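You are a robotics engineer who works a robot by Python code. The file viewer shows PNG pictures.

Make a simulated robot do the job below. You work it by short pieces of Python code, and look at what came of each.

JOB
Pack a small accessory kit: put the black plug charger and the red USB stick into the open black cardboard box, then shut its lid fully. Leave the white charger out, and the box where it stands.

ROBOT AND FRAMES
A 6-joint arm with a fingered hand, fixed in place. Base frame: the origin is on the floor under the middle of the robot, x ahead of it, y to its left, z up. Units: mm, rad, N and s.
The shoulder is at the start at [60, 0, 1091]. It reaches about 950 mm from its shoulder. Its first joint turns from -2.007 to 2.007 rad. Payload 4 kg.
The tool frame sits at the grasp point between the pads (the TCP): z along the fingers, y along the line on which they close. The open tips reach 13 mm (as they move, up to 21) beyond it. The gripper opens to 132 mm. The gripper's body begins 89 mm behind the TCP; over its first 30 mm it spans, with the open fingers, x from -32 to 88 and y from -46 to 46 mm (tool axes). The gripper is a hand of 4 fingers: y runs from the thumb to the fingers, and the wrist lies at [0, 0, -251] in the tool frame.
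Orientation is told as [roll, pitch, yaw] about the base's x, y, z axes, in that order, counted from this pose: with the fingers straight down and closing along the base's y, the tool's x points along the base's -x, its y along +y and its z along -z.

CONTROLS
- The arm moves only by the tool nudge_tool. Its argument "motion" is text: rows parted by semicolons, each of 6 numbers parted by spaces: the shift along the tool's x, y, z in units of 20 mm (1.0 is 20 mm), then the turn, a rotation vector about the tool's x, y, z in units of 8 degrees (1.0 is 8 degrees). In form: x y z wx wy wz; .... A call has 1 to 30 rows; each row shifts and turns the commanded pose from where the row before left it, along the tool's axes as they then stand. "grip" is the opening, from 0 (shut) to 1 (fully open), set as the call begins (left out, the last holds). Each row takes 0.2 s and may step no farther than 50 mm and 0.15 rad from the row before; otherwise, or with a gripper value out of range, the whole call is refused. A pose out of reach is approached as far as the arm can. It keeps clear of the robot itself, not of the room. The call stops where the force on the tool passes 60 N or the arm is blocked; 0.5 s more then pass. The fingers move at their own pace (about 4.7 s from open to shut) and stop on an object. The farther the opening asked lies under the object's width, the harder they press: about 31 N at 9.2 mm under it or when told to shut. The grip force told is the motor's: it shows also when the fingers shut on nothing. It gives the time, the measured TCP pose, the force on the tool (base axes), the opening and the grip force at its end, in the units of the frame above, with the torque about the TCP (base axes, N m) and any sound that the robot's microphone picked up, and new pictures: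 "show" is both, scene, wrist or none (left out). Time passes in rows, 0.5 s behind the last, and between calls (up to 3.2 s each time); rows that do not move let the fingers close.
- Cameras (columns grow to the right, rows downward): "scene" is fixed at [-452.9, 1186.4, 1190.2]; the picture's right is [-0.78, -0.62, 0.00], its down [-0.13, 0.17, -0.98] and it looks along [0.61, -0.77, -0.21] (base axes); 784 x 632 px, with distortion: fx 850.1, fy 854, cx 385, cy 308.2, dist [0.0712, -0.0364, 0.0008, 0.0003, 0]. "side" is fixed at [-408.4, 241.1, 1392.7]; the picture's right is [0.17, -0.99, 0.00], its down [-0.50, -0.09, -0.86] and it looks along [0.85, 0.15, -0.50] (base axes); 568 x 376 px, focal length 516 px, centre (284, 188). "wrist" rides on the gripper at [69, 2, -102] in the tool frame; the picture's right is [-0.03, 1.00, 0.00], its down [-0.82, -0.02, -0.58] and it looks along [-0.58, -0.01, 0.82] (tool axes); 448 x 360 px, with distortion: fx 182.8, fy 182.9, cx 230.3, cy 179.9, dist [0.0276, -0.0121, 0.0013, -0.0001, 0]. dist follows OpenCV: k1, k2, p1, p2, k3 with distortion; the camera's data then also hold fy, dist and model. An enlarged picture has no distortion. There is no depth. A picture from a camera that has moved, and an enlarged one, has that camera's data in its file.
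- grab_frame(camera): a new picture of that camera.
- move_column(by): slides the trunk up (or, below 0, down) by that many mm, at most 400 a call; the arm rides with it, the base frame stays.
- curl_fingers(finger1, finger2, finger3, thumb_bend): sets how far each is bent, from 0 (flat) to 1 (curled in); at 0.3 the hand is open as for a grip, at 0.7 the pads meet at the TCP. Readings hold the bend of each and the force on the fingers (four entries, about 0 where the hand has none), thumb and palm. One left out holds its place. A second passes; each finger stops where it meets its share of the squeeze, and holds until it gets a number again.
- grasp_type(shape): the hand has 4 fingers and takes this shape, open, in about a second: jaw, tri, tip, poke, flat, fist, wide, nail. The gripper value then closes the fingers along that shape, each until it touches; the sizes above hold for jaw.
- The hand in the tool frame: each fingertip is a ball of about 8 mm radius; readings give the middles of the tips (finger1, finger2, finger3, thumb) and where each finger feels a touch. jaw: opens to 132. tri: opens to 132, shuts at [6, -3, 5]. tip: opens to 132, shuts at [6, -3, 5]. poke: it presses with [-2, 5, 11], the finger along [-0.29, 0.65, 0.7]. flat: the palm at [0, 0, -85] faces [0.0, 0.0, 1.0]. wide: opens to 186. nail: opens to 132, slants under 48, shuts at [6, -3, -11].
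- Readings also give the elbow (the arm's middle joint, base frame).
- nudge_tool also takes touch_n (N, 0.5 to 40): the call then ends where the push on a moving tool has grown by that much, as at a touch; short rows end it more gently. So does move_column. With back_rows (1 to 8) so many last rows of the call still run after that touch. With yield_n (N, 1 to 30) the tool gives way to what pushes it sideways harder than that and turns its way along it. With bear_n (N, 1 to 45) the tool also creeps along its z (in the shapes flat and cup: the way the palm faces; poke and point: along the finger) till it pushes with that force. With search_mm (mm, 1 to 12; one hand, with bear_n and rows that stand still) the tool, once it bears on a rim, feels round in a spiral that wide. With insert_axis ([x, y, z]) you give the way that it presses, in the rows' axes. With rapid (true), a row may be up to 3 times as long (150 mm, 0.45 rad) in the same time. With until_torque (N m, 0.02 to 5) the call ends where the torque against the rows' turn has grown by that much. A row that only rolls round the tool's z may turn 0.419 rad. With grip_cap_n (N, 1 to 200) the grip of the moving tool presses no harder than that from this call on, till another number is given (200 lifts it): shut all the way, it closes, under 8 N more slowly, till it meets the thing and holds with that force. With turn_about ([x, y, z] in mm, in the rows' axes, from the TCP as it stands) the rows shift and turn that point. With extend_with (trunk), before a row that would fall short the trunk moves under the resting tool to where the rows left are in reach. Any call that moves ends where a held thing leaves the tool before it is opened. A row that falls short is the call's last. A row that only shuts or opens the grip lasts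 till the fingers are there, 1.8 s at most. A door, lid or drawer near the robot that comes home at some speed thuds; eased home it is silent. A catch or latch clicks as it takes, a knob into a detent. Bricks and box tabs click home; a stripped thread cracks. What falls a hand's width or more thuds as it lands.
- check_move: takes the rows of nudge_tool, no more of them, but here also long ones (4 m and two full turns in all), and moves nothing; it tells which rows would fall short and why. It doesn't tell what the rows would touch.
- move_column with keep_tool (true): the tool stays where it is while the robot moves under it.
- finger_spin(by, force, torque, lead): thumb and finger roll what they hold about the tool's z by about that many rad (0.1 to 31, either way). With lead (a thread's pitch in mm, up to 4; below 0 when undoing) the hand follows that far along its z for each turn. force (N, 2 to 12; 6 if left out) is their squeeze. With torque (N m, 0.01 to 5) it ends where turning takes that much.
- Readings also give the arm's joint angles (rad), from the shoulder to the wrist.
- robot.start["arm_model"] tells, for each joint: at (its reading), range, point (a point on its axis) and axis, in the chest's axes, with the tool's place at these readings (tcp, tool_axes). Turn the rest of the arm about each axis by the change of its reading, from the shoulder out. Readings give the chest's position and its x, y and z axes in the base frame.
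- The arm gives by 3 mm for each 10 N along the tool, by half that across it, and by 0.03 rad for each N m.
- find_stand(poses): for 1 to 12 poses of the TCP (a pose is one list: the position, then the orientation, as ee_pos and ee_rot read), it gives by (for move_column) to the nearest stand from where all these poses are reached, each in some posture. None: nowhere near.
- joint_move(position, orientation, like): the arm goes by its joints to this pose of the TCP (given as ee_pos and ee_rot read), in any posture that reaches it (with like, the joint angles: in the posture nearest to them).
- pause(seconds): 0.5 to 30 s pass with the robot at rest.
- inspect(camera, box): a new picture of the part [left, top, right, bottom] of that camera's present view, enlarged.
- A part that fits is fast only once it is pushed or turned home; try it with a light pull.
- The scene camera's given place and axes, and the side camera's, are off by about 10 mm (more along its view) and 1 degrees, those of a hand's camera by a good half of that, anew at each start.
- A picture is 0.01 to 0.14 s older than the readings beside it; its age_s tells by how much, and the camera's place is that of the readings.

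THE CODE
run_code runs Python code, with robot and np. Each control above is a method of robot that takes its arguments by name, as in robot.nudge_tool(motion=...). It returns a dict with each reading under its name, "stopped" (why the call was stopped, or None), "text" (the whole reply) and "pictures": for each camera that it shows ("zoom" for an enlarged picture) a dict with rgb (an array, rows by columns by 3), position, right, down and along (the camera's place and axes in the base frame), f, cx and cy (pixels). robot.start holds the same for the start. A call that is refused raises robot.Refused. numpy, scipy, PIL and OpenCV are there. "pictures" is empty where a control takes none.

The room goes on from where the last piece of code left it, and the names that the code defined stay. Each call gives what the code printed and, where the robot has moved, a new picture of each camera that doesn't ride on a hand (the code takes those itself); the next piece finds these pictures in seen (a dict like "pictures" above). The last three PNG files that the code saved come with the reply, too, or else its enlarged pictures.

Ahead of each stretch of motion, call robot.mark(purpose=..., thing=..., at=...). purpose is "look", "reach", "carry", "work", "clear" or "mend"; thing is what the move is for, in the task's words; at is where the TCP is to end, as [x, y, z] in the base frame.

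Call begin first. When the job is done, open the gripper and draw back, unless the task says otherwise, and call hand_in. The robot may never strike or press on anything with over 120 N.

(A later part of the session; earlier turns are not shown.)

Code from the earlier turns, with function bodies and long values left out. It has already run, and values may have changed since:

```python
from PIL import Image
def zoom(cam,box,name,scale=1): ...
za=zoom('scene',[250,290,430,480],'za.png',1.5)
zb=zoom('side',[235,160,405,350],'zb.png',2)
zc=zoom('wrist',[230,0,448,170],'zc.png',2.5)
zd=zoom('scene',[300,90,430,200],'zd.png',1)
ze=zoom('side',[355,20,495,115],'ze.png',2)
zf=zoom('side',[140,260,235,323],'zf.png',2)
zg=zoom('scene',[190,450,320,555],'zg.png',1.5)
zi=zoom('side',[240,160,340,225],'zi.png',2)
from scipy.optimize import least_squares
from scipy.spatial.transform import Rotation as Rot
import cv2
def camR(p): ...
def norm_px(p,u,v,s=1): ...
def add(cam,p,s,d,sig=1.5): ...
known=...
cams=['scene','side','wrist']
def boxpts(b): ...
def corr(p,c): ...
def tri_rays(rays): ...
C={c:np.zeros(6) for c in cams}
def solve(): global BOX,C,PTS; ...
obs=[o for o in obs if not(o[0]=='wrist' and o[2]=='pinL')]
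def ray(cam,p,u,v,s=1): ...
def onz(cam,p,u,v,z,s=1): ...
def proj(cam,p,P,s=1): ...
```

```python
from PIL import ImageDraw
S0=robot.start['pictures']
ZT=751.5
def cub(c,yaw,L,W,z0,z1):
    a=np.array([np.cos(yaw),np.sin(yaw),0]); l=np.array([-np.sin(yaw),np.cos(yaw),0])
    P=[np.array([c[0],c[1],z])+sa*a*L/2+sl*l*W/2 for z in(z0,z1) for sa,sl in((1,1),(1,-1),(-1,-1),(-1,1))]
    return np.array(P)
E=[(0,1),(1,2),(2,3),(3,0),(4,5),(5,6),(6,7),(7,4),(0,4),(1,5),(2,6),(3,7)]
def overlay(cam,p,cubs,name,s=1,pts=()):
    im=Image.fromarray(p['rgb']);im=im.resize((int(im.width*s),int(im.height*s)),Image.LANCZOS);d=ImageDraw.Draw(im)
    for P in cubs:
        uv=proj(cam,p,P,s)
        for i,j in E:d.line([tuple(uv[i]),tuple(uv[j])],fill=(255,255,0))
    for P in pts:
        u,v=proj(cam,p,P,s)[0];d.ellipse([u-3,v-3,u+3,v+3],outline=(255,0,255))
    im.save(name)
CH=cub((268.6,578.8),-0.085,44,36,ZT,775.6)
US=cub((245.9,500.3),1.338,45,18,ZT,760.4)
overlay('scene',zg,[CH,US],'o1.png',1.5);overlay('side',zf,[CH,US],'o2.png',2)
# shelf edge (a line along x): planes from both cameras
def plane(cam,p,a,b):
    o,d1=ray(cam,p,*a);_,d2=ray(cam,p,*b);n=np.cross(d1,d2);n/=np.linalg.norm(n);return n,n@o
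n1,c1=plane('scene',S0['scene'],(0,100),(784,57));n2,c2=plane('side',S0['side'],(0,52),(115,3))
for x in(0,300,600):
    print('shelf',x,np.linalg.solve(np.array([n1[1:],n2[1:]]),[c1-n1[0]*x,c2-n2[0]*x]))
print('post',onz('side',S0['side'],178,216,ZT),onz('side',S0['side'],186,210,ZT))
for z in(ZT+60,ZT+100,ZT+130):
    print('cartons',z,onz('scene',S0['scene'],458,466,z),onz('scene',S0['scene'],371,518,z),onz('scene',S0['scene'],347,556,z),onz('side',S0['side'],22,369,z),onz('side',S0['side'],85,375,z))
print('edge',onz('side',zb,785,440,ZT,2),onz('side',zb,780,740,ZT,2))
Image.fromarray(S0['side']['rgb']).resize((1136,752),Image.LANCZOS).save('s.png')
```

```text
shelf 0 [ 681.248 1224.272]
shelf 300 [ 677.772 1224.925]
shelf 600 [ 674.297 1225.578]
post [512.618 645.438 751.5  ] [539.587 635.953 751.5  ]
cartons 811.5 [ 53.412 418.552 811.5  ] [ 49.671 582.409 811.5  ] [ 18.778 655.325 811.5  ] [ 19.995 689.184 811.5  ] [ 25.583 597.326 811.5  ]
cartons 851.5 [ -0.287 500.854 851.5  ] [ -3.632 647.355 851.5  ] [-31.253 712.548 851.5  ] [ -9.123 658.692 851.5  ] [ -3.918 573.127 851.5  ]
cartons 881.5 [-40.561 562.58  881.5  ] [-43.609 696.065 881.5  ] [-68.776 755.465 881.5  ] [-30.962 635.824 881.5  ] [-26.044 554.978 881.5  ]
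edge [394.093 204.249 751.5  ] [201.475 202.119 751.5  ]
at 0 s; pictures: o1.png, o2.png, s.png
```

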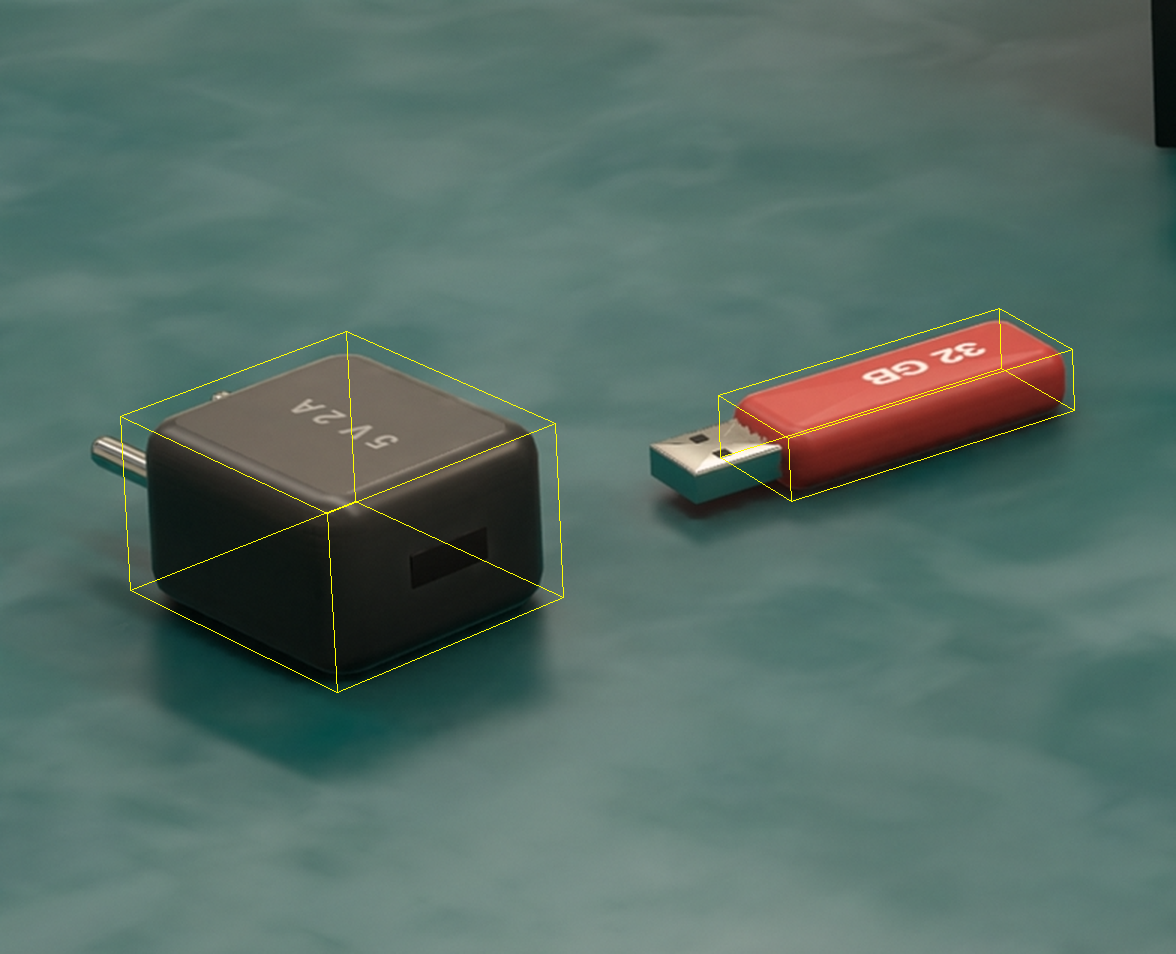

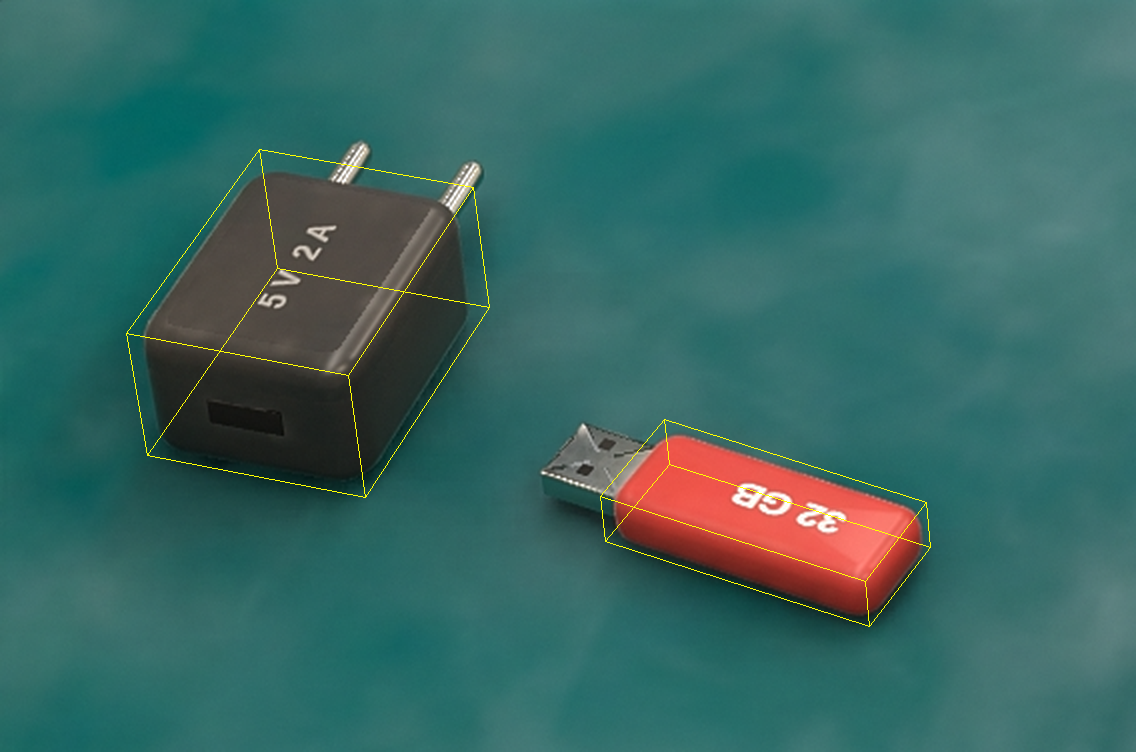

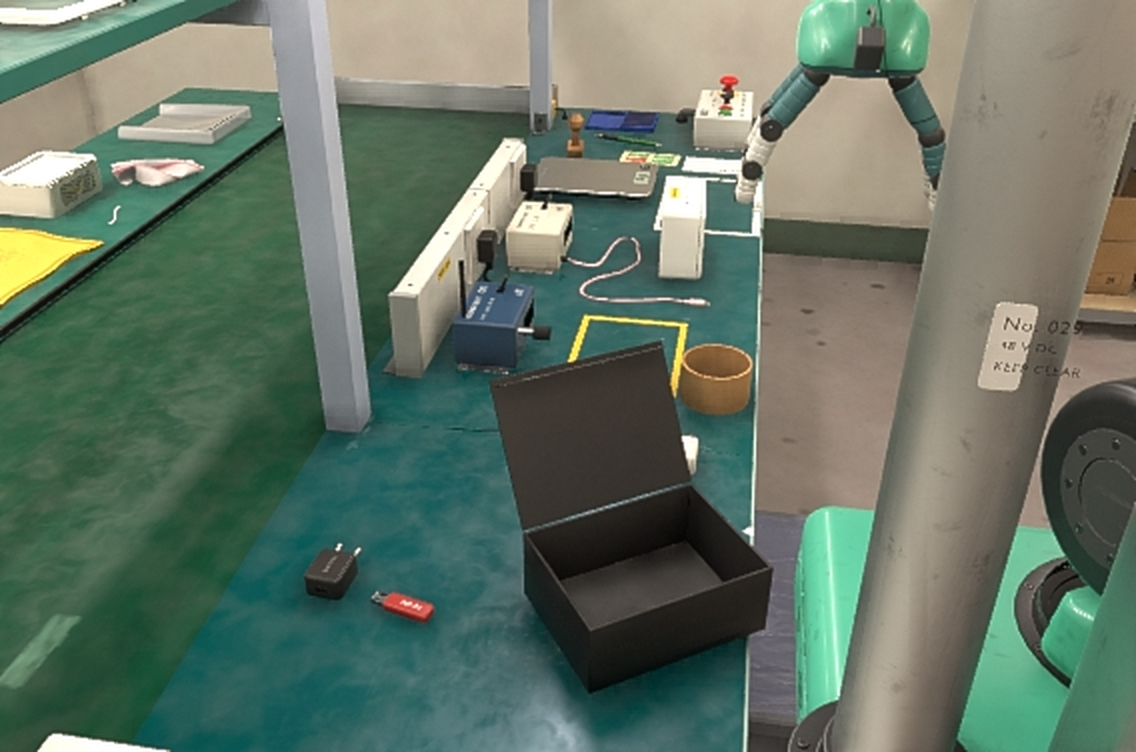

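```python
from scipy.spatial.transform import Slerp
from scipy.special import comb
R0=np.diag([-1.,1,-1])
def RR(rot): return Rot.from_euler('xyz',rot).as_matrix()@R0
def Ry(yaw): return RR([0,0,yaw])
last=robot.start
def cur(): return np.array(last['ee_pos'],float),RR(last['ee_rot'])
def rows_of(poses,start=None):
    p,R=start if start is not None else cur();out=[]
    for q,Q in poses:
        d=R.T@(np.array(q)-p)/20;w=Rot.from_matrix(R.T@Q).as_rotvec()/np.radians(8)
        out.append(' '.join('%.4f'%v for v in np.r_[d,w]));p,R=np.array(q,float),Q
    return '; '.join(out)
def bez(ctrl,Ra,Rb,n,ease=0.7,r0=0,r1=1):
    ctrl=np.array(ctrl,float);k=len(ctrl)-1;t=np.linspace(0,1,400)
    B=sum(comb(k,i)*((t**i)*(1-t)**(k-i))[:,None]*ctrl[i] for i in range(k+1))
    s=np.r_[0,np.cumsum(np.linalg.norm(np.diff(B,axis=0),axis=1))];s/=s[-1]
    u=np.arange(1,n+1)/n;u=(1-ease)*u+ease*(0.5-0.5*np.cos(np.pi*u))
    sl=Slerp([0,1],Rot.from_matrix([Ra,Rb]));out=[]
    for x in u:
        f=np.clip((x-r0)/(r1-r0),0,1)
        out.append((np.array([np.interp(x,s,B[:,j]) for j in range(3)]),sl(f).as_matrix()))
    return out
def go(poses,start=None,**kw):
    global last
    last=robot.nudge_tool(motion=rows_of(poses,start),**kw);print(last['text']);return last
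p,R=cur()
YC=-0.085
hov=np.array([268.3,578.8,812])
path1=bez([p,[335,370,1095],[268.3,578.8,1050],hov],R,Ry(YC),18)
for q,Q in path1:print(q.round(0))
print(robot.check_move(motion=rows_of(path1+[(hov-[0,0,38],Ry(YC))]))['text'])
YB=BOX[3];A=np.array([np.cos(YB),np.sin(YB),0]);Lv=np.array([-np.sin(YB),np.cos(YB),0]);BC=np.array([BOX[0],BOX[1],0])
def bp(a,l,z):return BC+a*A+l*Lv+[0,0,z]
test=[(hov+[0,0,150],Ry(YC)),(hov-[0,0,38],Ry(YC)),(bp(0,0,880),Ry(YB)),(bp(-25,-15,778),Ry(YB)),(bp(0,0,880),Ry(YB)),([246,500,768],Ry(1.338)),(bp(0,0,880),Ry(YB)),(bp(20,25,772),Ry(YB)),(bp(20,25,1000),Ry(YB)),(bp(170,0,990),Ry(YB)),(bp(165,0,920),Ry(YB)),(bp(-35,0,836),Ry(YB)),(bp(-20,0,980),Ry(YB))]
print(robot.check_move(motion=rows_of(test))['text'])
```

```text
[ 394.  177. 1112.]
[ 389.  196. 1110.]
[ 381.  219. 1108.]
[ 372.  248. 1104.]
[ 362.  282. 1099.]
[ 350.  319. 1091.]
[ 338.  359. 1081.]
[ 325.  399. 1068.]
[ 312.  440. 1050.]
[ 300.  477. 1027.]
[290. 511. 999.]
[282. 537. 966.]
[276. 556. 932.]
[272. 568. 899.]
[270. 574. 869.]
[269. 577. 844.]
[268. 579. 825.]
[268. 579. 812.]
every row is in reach
fingertips at the last pose, as now bent (base frame): [[257.0, 654.0, 769.0], [293.0, 651.0, 769.0], [280.0, 503.0, 769.0], [245.0, 506.0, 769.0]]
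every row is in reach
fingertips at the last pose, as now bent (base frame): [[209.0, 334.0, 975.0], [239.0, 355.0, 975.0], [324.0, 234.0, 975.0], [295.0, 213.0, 975.0]]
at 0 s; pictures: scene, side
```

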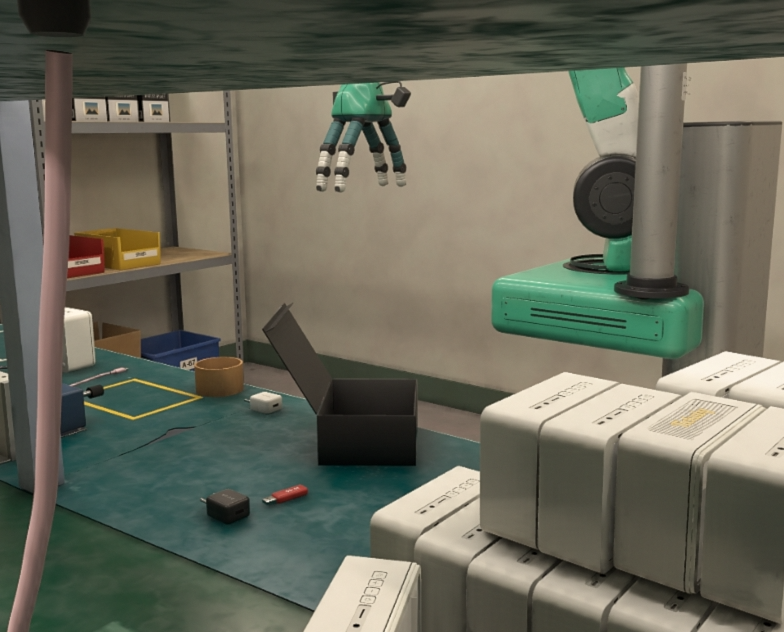

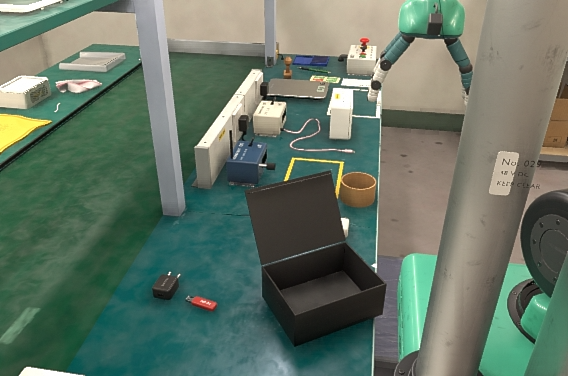

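```python
robot.mark(purpose='reach',thing='black plug charger',at=[268.3,578.8,774])
r=go(path1,grip=0.39,show='wrist')
w1=r['pictures']['wrist']
def tips(r=None):
    r=r or last;return np.array(r['ee_pos'])+np.array(r['fingertips'])@RR(r['ee_rot']).T
zw1=robot.inspect(camera='wrist',box=[110,60,330,236])['pictures']['zoom']
overlay('wrist',zw1,[CH,US],'o1.png',2.5,tips())
zs1=robot.inspect(camera='scene',box=[160,410,320,540])['pictures']['zoom']
overlay('scene',zs1,[],'o2.png',1.5,tips())
zd1=robot.inspect(camera='side',box=[100,225,240,318])['pictures']['zoom']
overlay('side',zd1,[],'o3.png',2,tips())
```

```text
t: 4.1
ee_pos: [269.6, 577.8, 811.2]
ee_rot: [-0.002, -0.002, -0.082]
contact_force: [-0.2, -0.5, 0.1]
moment: [0.01, -0.02, 0.03]
gripper_width: 51.9
gripper_force: 0.0
shape: jaw
bend: [0.54, 0.54, 0.55, 0.54]
finger forces: [0.0, 0.0, 0.0, 0.0, 0.0, 0.0]
fingertips: [[18.4, 33.6, 5.0], [-18.3, 34.2, 4.8], [-17.5, -34.3, 4.5], [17.8, -33.2, 5.4]]
joint angles: [-1.225, 1.107, 0.0, 1.183, -0.003, 0.853, -0.26]
elbow: [181.9, 342.9, 1232.6]
joints allow a turn about the tool's z of: [3.142, -2.618]
trunk travel left (down, up): [-798.0, 192.0]
chest position: [-0.1, -0.6, 1090.6]
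chest axes: [[1.0, 0.0, 0.0], [0.0, 1.0, 0.0], [0.0, 0.0, 1.0]]
at 4 s; pictures: scene, side, o1.png, o2.png, o3.png
```

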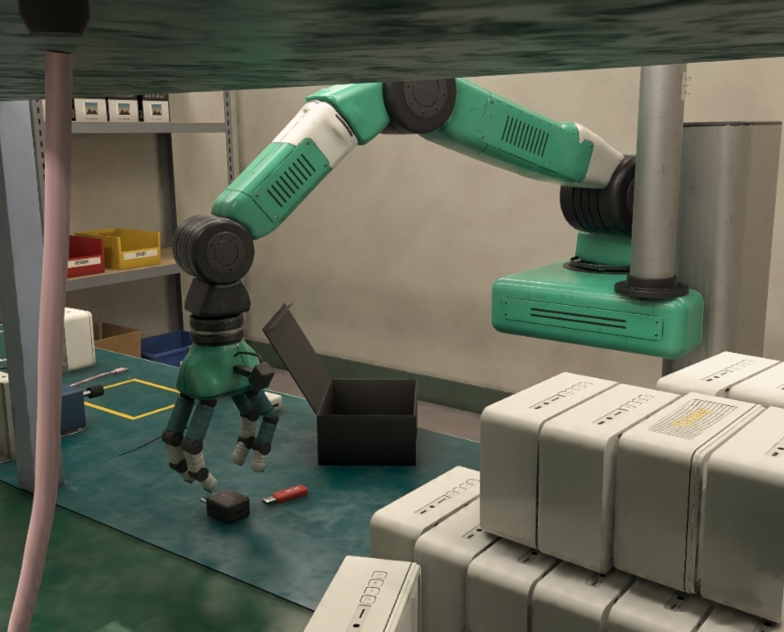

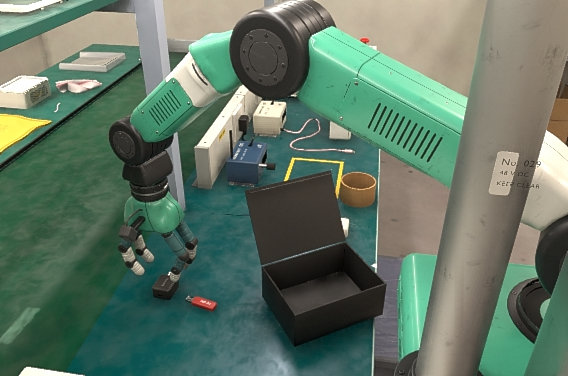

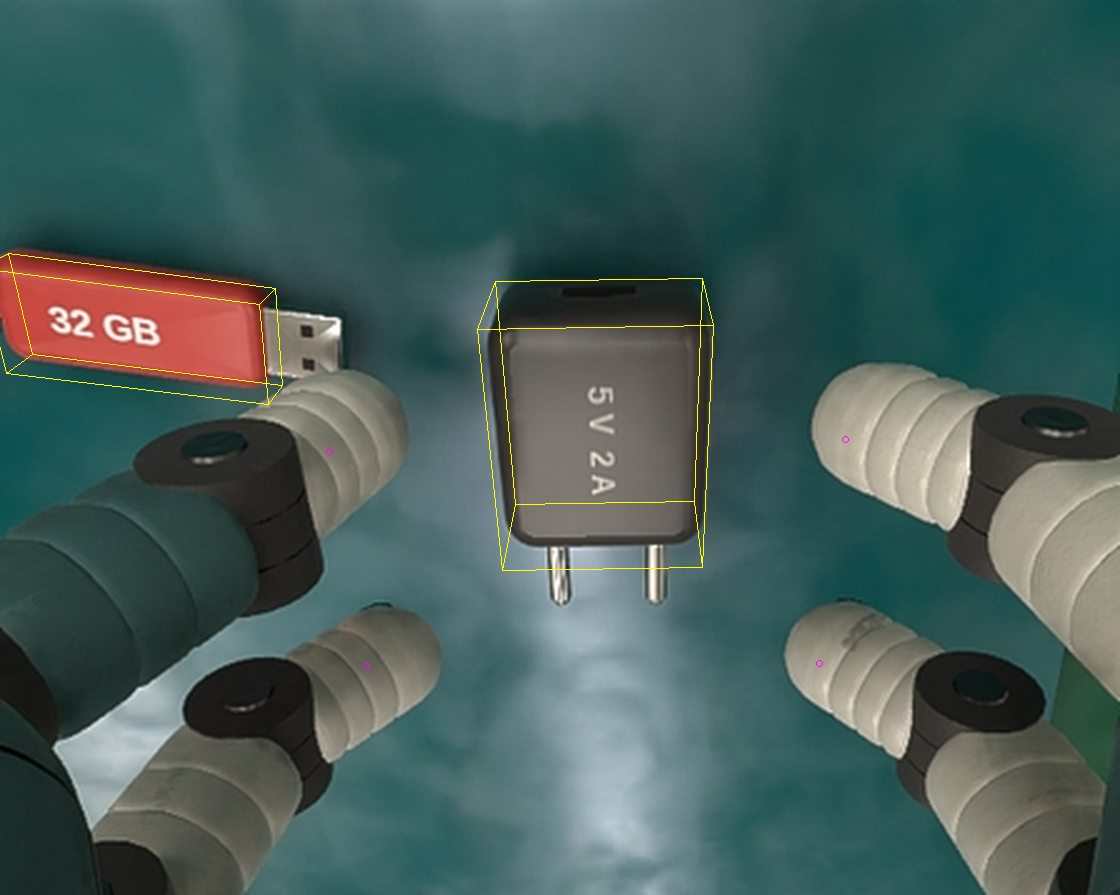

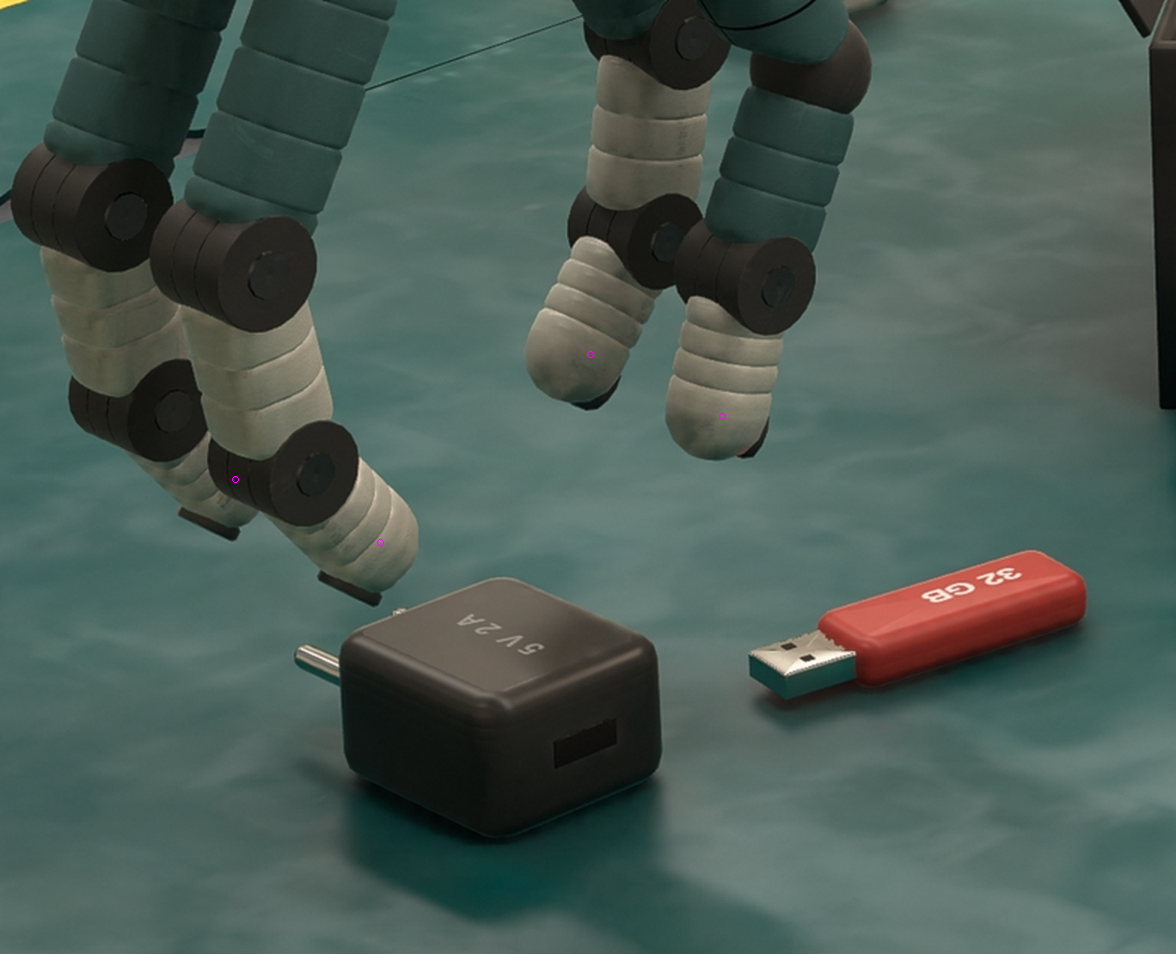

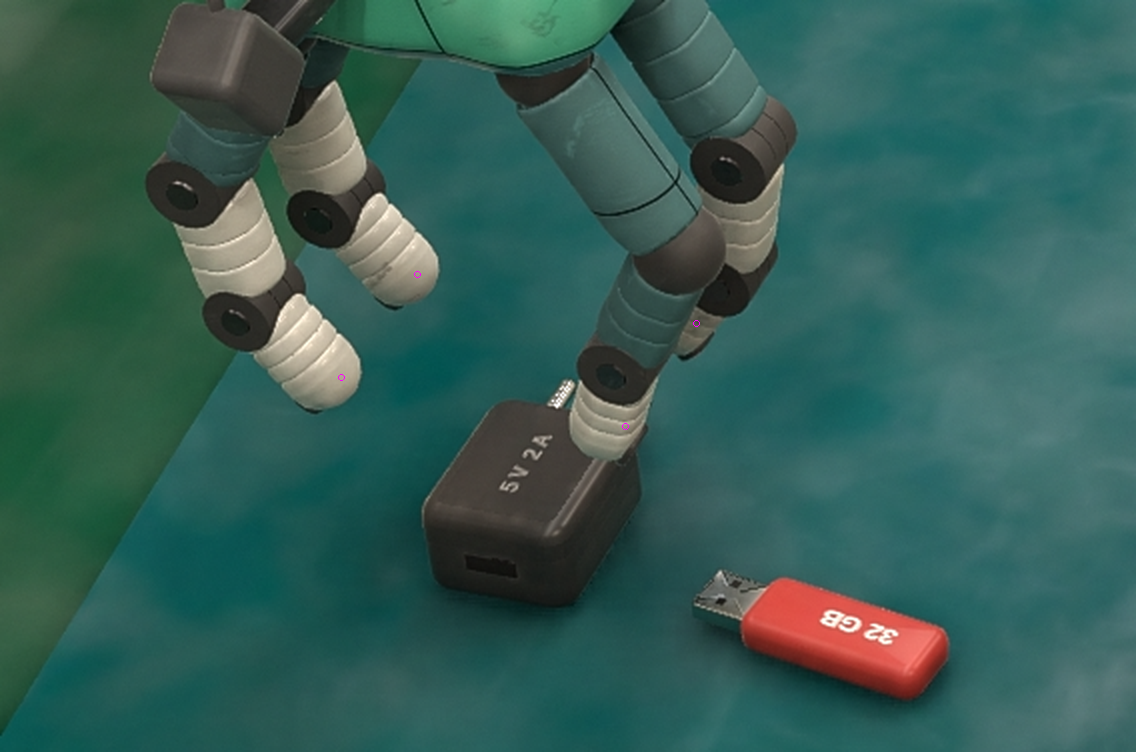

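```python
p,R=cur()
for n,t in zip(('g1','g2','g3','g4'),([18,33.8,5],[-18,33.8,5],[-18,-33.8,5],[18,-33.8,5])):known[n]=p+R@np.array(t)
add('wrist',zw1,2.5,dict(g1=(880,427),g2=(837,653),g3=(389,656),g4=(344,433)),5)
add('wrist',zw1,2.5,dict(c5=(600,395),cA=(602,487),pinL=(656,594),pinR=(561,595),port=(599,291),t3=(62,322),tB=(146,332),uB=(341,317),uh1=(308,364),uh2=(307,331)),2)
add('scene',zs1,1.5,dict(g1=(369,541),g3=(577,354),g4=(717,409)),4)
add('side',zd1,2,dict(g1=(324,374),g2=(404,270),g4=(605,424)),4)
solve()
```

```text
cost 48.197144420224554 98
{'scene': array([-2.532,  5.07 , -5.156,  0.011,  0.001,  0.011]), 'side': array([-1.113, -5.89 ,  2.977, -0.006,  0.002, -0.004]), 'wrist': array([-0.264,  3.139, -3.157, -0.008,  0.001, -0.01 ])}
box [284.086 292.668 750.361   0.617 171.051 131.147  69.627] [0.569 0.4   0.505 0.002 0.435 0.342 0.374]
f1 [ 380.3  238.8 1108.2]
f2 [ 416.3  238.8 1108.2]
f3 [ 416.1   90.8 1108.2]
th [ 380.1   90.8 1108.2]
g1 [254.4 612.9 806.1]
g2 [290.3 610.  806.2]
g3 [284.8 542.6 806.3]
g4 [248.9 545.6 806.2]
HLb [288.1 400.4 750.4]
HL [288.1 400.4 820. ]
HRb [387.  260.8 750.4]
HR [387.  260.8 820. ]
FLb [181.1 324.5 750.4]
FL [181.1 324.5 820. ]
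FRb [280.1 185.  750.4]
FR [280.1 185.  820. ]
LL [343.4 440.4 937.7]
LR [443.  300.  937.8]
TL [334.5 429.  938.5]
TR [429.7 295.2 938.7]
c5 [260.3 576.8 773.7]
cA [276.8 575.2 773.6]
pinL [309.1 582.6 761.9]
pinR [307.2 563.5 762.2]
port [247.6 577.6 761.5]
t3 [244.7 485.7 758.7]
tB [247.6 499.7 759.1]
uA [261.  529.8 756.2]
uB [249.4 532.6 756.4]
uh1 [256.8 524.8 756.6]
uh2 [251.  526.2 756.5]
res side f1 [-2.592 -0.669]
at 4 s; pictures: none, as the robot has not moved
```

```python
ZT=750.3
YB=BOX[3];A=np.array([np.cos(YB),np.sin(YB),0]);Lv=np.array([-np.sin(YB),np.cos(YB),0]);BC=np.array([BOX[0],BOX[1],0])
g=np.array([268.4,576.0,768.5])
robot.mark(purpose='reach',thing='black plug charger',at=list(g))
p,R=cur();p=(p+hov)/2
r=go(bez([p,g+[0,0,25],g],R,Ry(YC),5),start=(p,R),grip=0.35)
r=go([cur()]*3,grip=0.0,grip_cap_n=12,show='wrist')
zw=robot.inspect(camera='wrist',box=[110,80,350,272])['pictures']['zoom'];overlay('wrist',zw,[],'o1.png',2)
zs=robot.inspect(camera='scene',box=[160,420,320,550])['pictures']['zoom'];overlay('scene',zs,[],'o2.png',1)
```

```text
t: 5.6
ee_pos: [269.4, 576.8, 769.5]
ee_rot: [0.001, 0.002, -0.086]
contact_force: [-0.8, -0.3, 0.9]
moment: [0.02, 0.01, 0.02]
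gripper_width: 45.6
gripper_force: 0.0
shape: jaw
bend: [0.56, 0.56, 0.56, 0.56]
finger forces: [0.0, 0.0, 0.0, 0.0, 0.0, 0.0]
fingertips: [[18.0, 31.4, 5.6], [-18.1, 30.5, 5.7], [-17.1, -31.6, 5.5], [18.5, -30.8, 6.3]]
joint angles: [-1.223, 1.178, 0.0, 1.176, 0.002, 0.787, -0.262]
elbow: [186.4, 353.8, 1208.4]
joints allow a turn about the tool's z of: [3.142, -2.618]
trunk travel left (down, up): [-798.0, 192.0]
chest position: [-0.1, -0.6, 1090.6]
chest axes: [[1.0, 0.0, 0.0], [0.0, 1.0, 0.0], [0.0, 0.0, 1.0]]
t: 7.1
ee_pos: [269.2, 576.7, 769.3]
ee_rot: [0.001, 0.002, -0.086]
contact_force: [-0.1, -0.2, 0.1]
mean force: [0.11, -0.12, -0.03]
moment: [-0.01, -0.01, -0.01]
gripper_width: 30.9
gripper_force: 11.9
shape: jaw
bend: [0.62, 0.62, 0.61, 0.61]
finger forces: [10.6, 10.4, 10.5, 0.0, 10.2, 0.0]
fingertips: [[18.7, 22.5, 5.0], [-18.0, 21.6, 4.7], [-18.3, -22.6, 5.2], [19.2, -22.3, 5.4]]
touch: [[15.5, 16.8, 4.5], [-16.3, 17.6, 5.2], [-15.9, -18.0, 4.8], [17.2, -18.8, 5.1]]
joint angles: [-1.223, 1.178, 0.0, 1.176, 0.002, 0.787, -0.262]
elbow: [185.7, 350.9, 1205.0]
joints allow a turn about the tool's z of: [3.142, -2.618]
trunk travel left (down, up): [-798.0, 192.0]
chest position: [-0.1, -0.6, 1090.6]
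chest axes: [[1.0, 0.0, 0.0], [0.0, 1.0, 0.0], [0.0, 0.0, 1.0]]
at 7 s; pictures: scene, side, o1.png, o2.png
```

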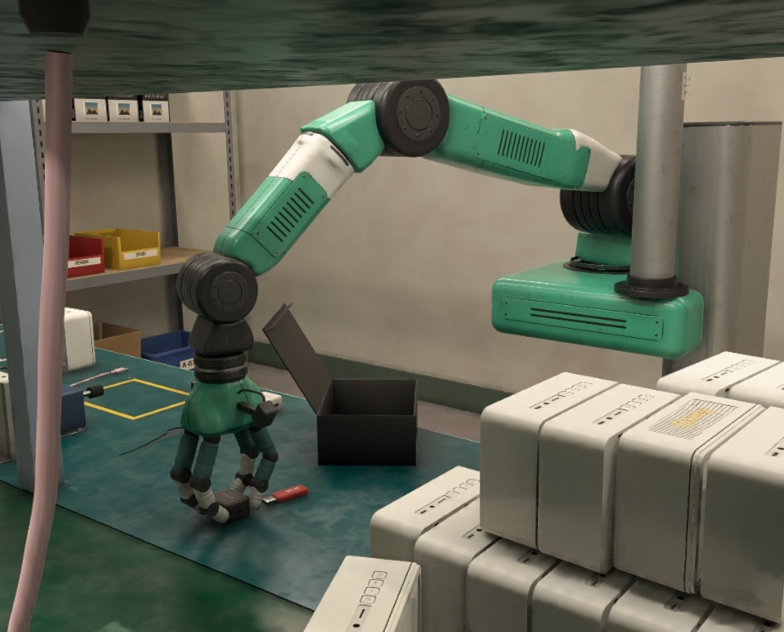

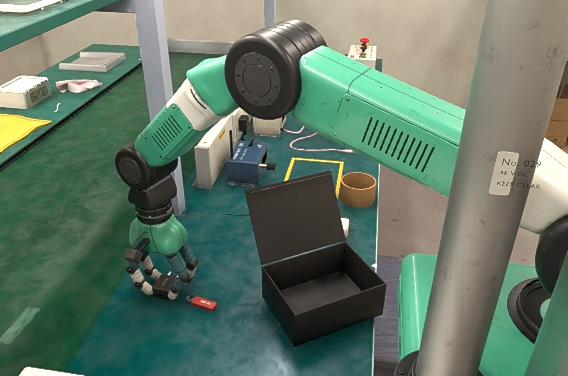

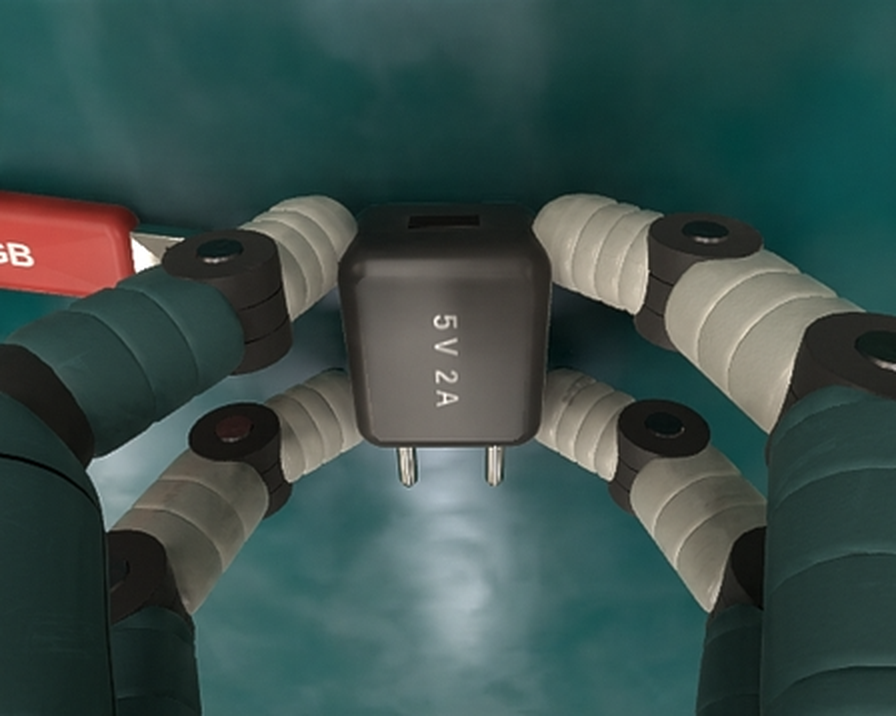

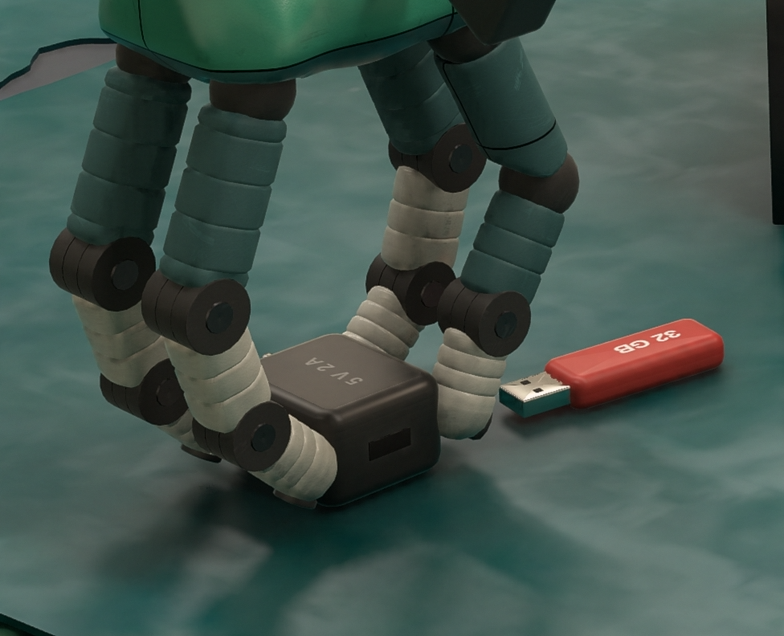

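```python
def intool(cam,pic,u,v,s,pose,x=27):
    o,d=ray(cam,pic,u,v,s);p,R=pose;o=R.T@(o-p);d=R.T@d;return o+d*(x-o[0])/d[0]
pose1=(np.array([269.6,577.8,811.2]),RR([-0.002,-0.002,-0.082]))
for uv in((266,274),(317,471),(778,286)):print(52,intool('scene',zs1,*uv,1.5,pose1))
for uv in((181,195),(236,322),(611,375)):print(52,intool('side',zd1,*uv,2,pose1))
for uv in((218,318),(262,438),(505,324)):print(29,intool('scene',zs,*uv,1,cur()))
print(intool('scene',zs,545,180,1,cur(),18), intool('side',zd1,680,250,2,pose1,18))
```

```text
52 [ 27.     54.872 -45.825]
52 [ 27.     48.014 -12.925]
52 [ 27.    -39.905 -16.519]
52 [ 27.     54.791 -45.566]
52 [ 27.     47.354 -12.901]
52 [ 27.    -40.511 -16.877]
29 [ 27.     47.989 -41.712]
29 [27.    38.079 -9.564]
29 [ 27.    -32.358 -14.515]
[ 18.    -53.379 -42.372] [ 18.    -55.175 -46.053]
at 7 s; pictures: none, as the robot has not moved
```

```python
from scipy.optimize import differential_evolution
def hand_sph(w):
    f=(w-29)/23;k1=np.array([48+7*f,-41.7-4*f]);k2=np.array([38+9.7*f,-9.6-3.3*f]);t=np.array([w/2+8,5]);S=[]
    for sx in(18,-18):
        for sy in(1,-1):
            for a,b in((k1,k2),(k2,t)):
                for u in np.linspace(0,1,4):
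                    q=a+(b-a)*u;S.append([sx,sy*q[0],q[1],10])
    return np.array(S)
Hc,Hu=hand_sph(43),hand_sph(28)
def tf(P,a,l,y):
    c,s=np.cos(y),np.sin(y);x=-P[:,0];yy=P[:,1];return np.c_[a+c*x-s*yy,l+s*x+c*yy]
chP=np.array([[22,18],[22,-18],[-21,18],[-21,-18],[-41,12],[-41,-12]]);usP=np.array([[23,9],[23,-9],[-36,7],[-36,-7]])
def clear(x,det=False):
    a1,l1,y1,a2,l2,y2=x
    def wall(Q,r=0):return min((63-np.abs(Q[:,0])-r).min(),(83-np.abs(Q[:,1])-r).min())
    c=[wall(tf(Hc,a1,l1,y1),10),wall(tf(chP,a1,l1,y1)),wall(tf(Hu,a2,l2,y2),10),wall(tf(usP,a2,l2,y2))]
    U=np.array([[xx,0,10,9] for xx in np.linspace(-30,18,6)]);S=np.r_[Hu,U]
    Q=tf(S,a2,l2,y2)-[a1,l1];cc,ss=np.cos(y1),np.sin(y1);X=cc*Q[:,0]+ss*Q[:,1];Y=-ss*Q[:,0]+cc*Q[:,1];Z=14-S[:,2]
    for x0,x1,hw,h in((-22,21,18,24),(21,41,12,14)):
        d=np.sqrt(np.maximum(np.maximum(x0-X,X-x1),0)**2+np.maximum(np.abs(Y)-hw,0)**2+np.maximum(Z-h,0)**2)-S[:,3];c.append(d.min())
    return c if det else -min(c)
for b in([(-45,45),(-50,50),(-.05,.05),(-45,45),(-60,60),(-.05,.05)],[(-45,45),(-50,50),(-.8,.2),(-45,45),(-60,60),(-.1,1.6)],[(-45,45),(-50,50),(-1.6,-1.5),(-45,45),(-60,60),(-.1,1.6)],[(-45,45),(-50,50),(-.05,.05),(-45,45),(-60,60),(1.5,1.6)]):
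    s=differential_evolution(clear,b,seed=1,maxiter=80,tol=1e-3);print(s.x,np.round(clear(s.x,True),1))
```

```text
[ 19.666  10.891  -0.    -32.665 -18.675   0.   ] [ 9.8  2.3  2.3  7.3  2.3 37.8]
[ -7.142 -13.2    -0.037  -0.     40.772   1.571] [ 6.9 28.7  5.3  6.2  7.2 15. ]
[ -0.    -24.257  -1.571  -1.396  44.751   1.503] [ 0.7 17.7  2.8  1.9 17.6 60.9]
[-28.08   12.5     0.019   0.    -48.99    1.571] [ 5.9 12.6  5.3 11.   6.4 11. ]
at 7 s; pictures: none, as the robot has not moved
```

```python
def body_sph():
    S=[[x,y,z,4] for x in(-30,0,30) for y in(-44,0,44) for z in(-90,-130,-200)]+[[75,y,z,18] for y in(0,) for z in(-102,-118)]
    S+=[[sx,sy*40,-65,10] for sx in(-18,18) for sy in(-1,1)]
    return np.array(S,float)
def boxd(Q,lo,hi):return np.linalg.norm(np.maximum(np.maximum(np.array(lo)-Q,Q-np.array(hi)),0),axis=1)
def clr(pose,S,ang=120):
    p,R=pose;W=p+S[:,:3]@R.T;Q=np.c_[(W-BC)@A,(W-BC)@Lv,W[:,2]]
    dw=np.min([boxd(Q,*b) for b in(((-65.6,83,750),(65.6,85.5,820)),((-65.6,-85.5,750),(65.6,-83,820)),((63,-85.5,750),(65.6,85.5,820)),((-65.6,-85.5,750),(-63,85.5,820)))],0)-S[:,3]
    t=np.radians(ang);da=Q[:,0]-65.6;dz=Q[:,2]-820.5
    Ql=np.c_[-da*np.cos(t)+dz*np.sin(t),Q[:,1],da*np.sin(t)+dz*np.cos(t)]
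    dl=boxd(Ql,(0,-86,0),(136,86,2.5))-S[:,3]
    return round(dw.min(),1),round(dl.min(),1)
Sch=np.r_[hand_sph(29),body_sph(),[[x,y,z,1] for x,y in chP for z in(-5,19)]]
p,R=cur();PC=bp(-8,-13,771.5)
path2=bez([p,p+[0,0,130],bp(0,220,870),PC+[0,0,125],PC+[0,0,125],PC+[0,0,9]],R,Ry(YB),19,r0=0.08,r1=0.7)
for q in path2:print(q[0].round(0),clr(q,Sch))
print(robot.check_move(motion=rows_of(path2))['text'])
print(robot.check_move(motion=rows_of([([246,497,860],Ry(1.338)),(bp(0,150,870),Ry(YB+1.3)),(bp(0,41,870),Ry(YB+np.pi/2)),(bp(0,41,767),Ry(YB+np.pi/2))]))['text'])
```

```text
[269. 576. 778.] (np.float64(116.8), np.float64(99.7))
[268. 575. 792.] (np.float64(116.3), np.float64(97.9))
[265. 571. 808.] (np.float64(115.8), np.float64(95.5))
[259. 563. 827.] (np.float64(114.0), np.float64(92.1))
[251. 548. 844.] (np.float64(106.2), np.float64(81.1))
[243. 525. 857.] (np.float64(93.3), np.float64(68.2))
[237. 498. 867.] (np.float64(79.1), np.float64(56.4))
[235. 468. 874.] (np.float64(65.7), np.float64(43.7))
[236. 436. 878.] (np.float64(52.1), np.float64(35.6))
[240. 403. 881.] (np.float64(41.5), np.float64(21.4))
[247. 372. 881.] (np.float64(42.0), np.float64(27.7))
[256. 342. 880.] (np.float64(40.5), np.float64(35.1))
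[267. 315. 874.] (np.float64(41.2), np.float64(38.9))
[277. 293. 861.] (np.float64(34.8), np.float64(36.4))
[283. 282. 841.] (np.float64(28.6), np.float64(31.2))
[285. 278. 820.] (np.float64(24.5), np.float64(31.9))
[285. 278. 803.] (np.float64(19.0), np.float64(33.9))
[285. 277. 790.] (np.float64(14.8), np.float64(40.6))
[285. 277. 780.] (np.float64(12.1), np.float64(45.6))
every row is in reach
fingertips at the last pose, as now bent (base frame): [[257.0, 284.0, 774.0], [286.0, 305.0, 774.0], [312.0, 268.0, 774.0], [282.0, 247.0, 774.0]]
every row is in reach
fingertips at the last pose, as now bent (base frame): [[252.0, 298.0, 761.0], [231.0, 328.0, 761.0], [268.0, 354.0, 761.0], [289.0, 323.0, 761.0]]
at 7 s; pictures: scene, side
```

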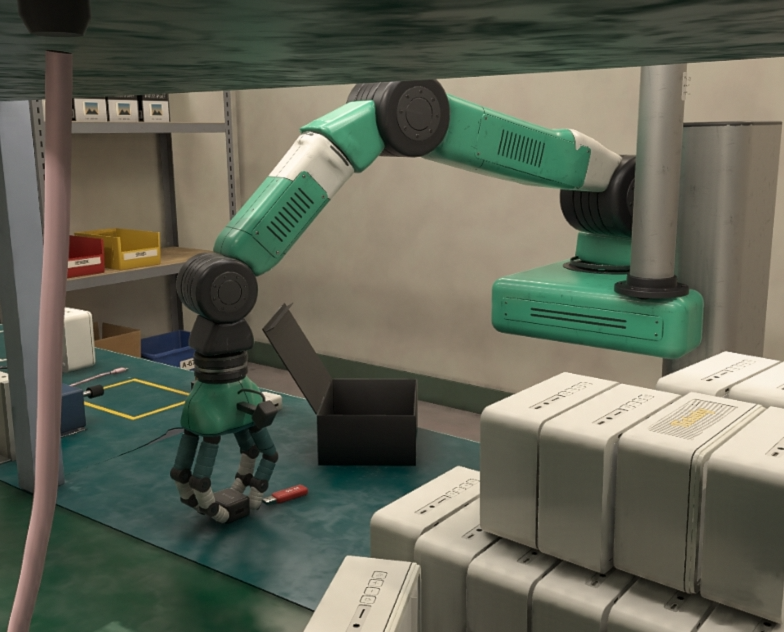

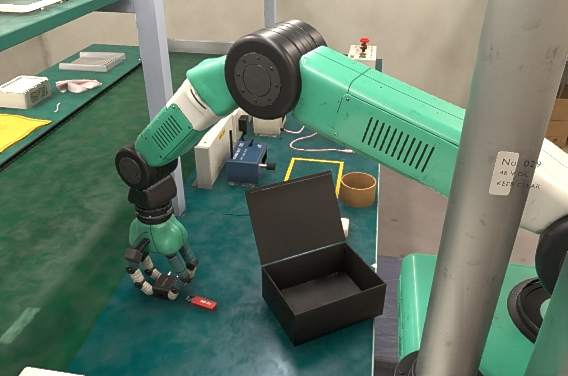

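```python
robot.mark(purpose='carry',thing='black plug charger',at=[float(v) for v in PC.round(1)])
r=go(path2)
if not r['stopped'] and r['gripper_width']>25:
    p,R=cur()
    r=go([(p-[0,0,d],R) for d in(4,7,9,10.5)],touch_n=2.5,show='wrist')
w2=robot.grab_frame(camera='wrist')['pictures']['wrist']
BX=cub(BC,YB,BOX[5],BOX[4],ZT,820)
overlay('wrist',w2,[BX],'o1.png',2.5)
zd=robot.inspect(camera='side',box=[235,220,425,350])['pictures']['zoom'];overlay('side',zd,[BX],'o2.png',2)
```

```text
t: 11.3
ee_pos: [283.6, 275.6, 779.5]
ee_rot: [0.0, -0.001, 0.615]
contact_force: [0.2, 0.0, -0.6]
moment: [0.0, 0.0, 0.01]
gripper_width: 30.9
gripper_force: 12.5
shape: jaw
bend: [0.62, 0.62, 0.61, 0.61]
finger forces: [10.6, 10.5, 10.5, 0.0, 10.2, 0.0]
fingertips: [[18.7, 22.5, 5.0], [-18.0, 21.6, 4.7], [-18.3, -22.6, 5.2], [19.2, -22.3, 5.4]]
touch: [[16.6, 16.7, 4.9], [-15.9, 17.5, 5.2], [-15.9, -18.6, 4.5], [16.0, -18.1, 5.7]]
joint angles: [-0.892, 0.82, 0.0, 2.299, -0.003, 0.021, -1.293]
elbow: [254.8, 241.3, 1330.1]
joints allow a turn about the tool's z of: [5.061, -2.443]
trunk travel left (down, up): [-798.0, 192.0]
chest position: [-0.0, -0.5, 1090.6]
chest axes: [[1.0, 0.0, -0.0001], [0.0, 1.0, -0.0001], [0.0001, 0.0001, 1.0]]
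t: 12.6
ee_pos: [284.5, 275.8, 771.7]
ee_rot: [0.0, -0.001, 0.615]
contact_force: [0.2, 0.3, 0.5]
moment: [-0.04, 0.02, 0.04]
gripper_width: 30.8
gripper_force: 12.0
shape: jaw
bend: [0.62, 0.62, 0.61, 0.61]
finger forces: [11.1, 11.0, 10.9, 0.0, 10.9, 0.0]
fingertips: [[18.7, 22.5, 5.0], [-18.0, 21.6, 4.7], [-18.5, -22.3, 5.8], [18.9, -22.0, 5.6]]
touch: [[16.1, 16.9, 5.0], [-15.1, 18.1, 4.5], [-15.5, -17.5, 6.0], [17.1, -17.7, 5.5]]
joint angles: [-0.89, 0.841, 0.0, 2.29, -0.005, 0.009, -1.29]
elbow: [256.8, 246.3, 1321.7]
joints allow a turn about the tool's z of: [6.283, -4.538]
trunk travel left (down, up): [-798.0, 192.0]
chest position: [-0.1, -0.6, 1090.6]
chest axes: [[1.0, 0.0, 0.0], [0.0, 1.0, 0.0], [0.0, 0.0, 1.0]]
stopped in row 4: the force on the tool changed by as much as was asked; the commanded pose now lies on the row's line, as far along as the tool got
at 13 s; pictures: scene, side, o1.png, o2.png
```

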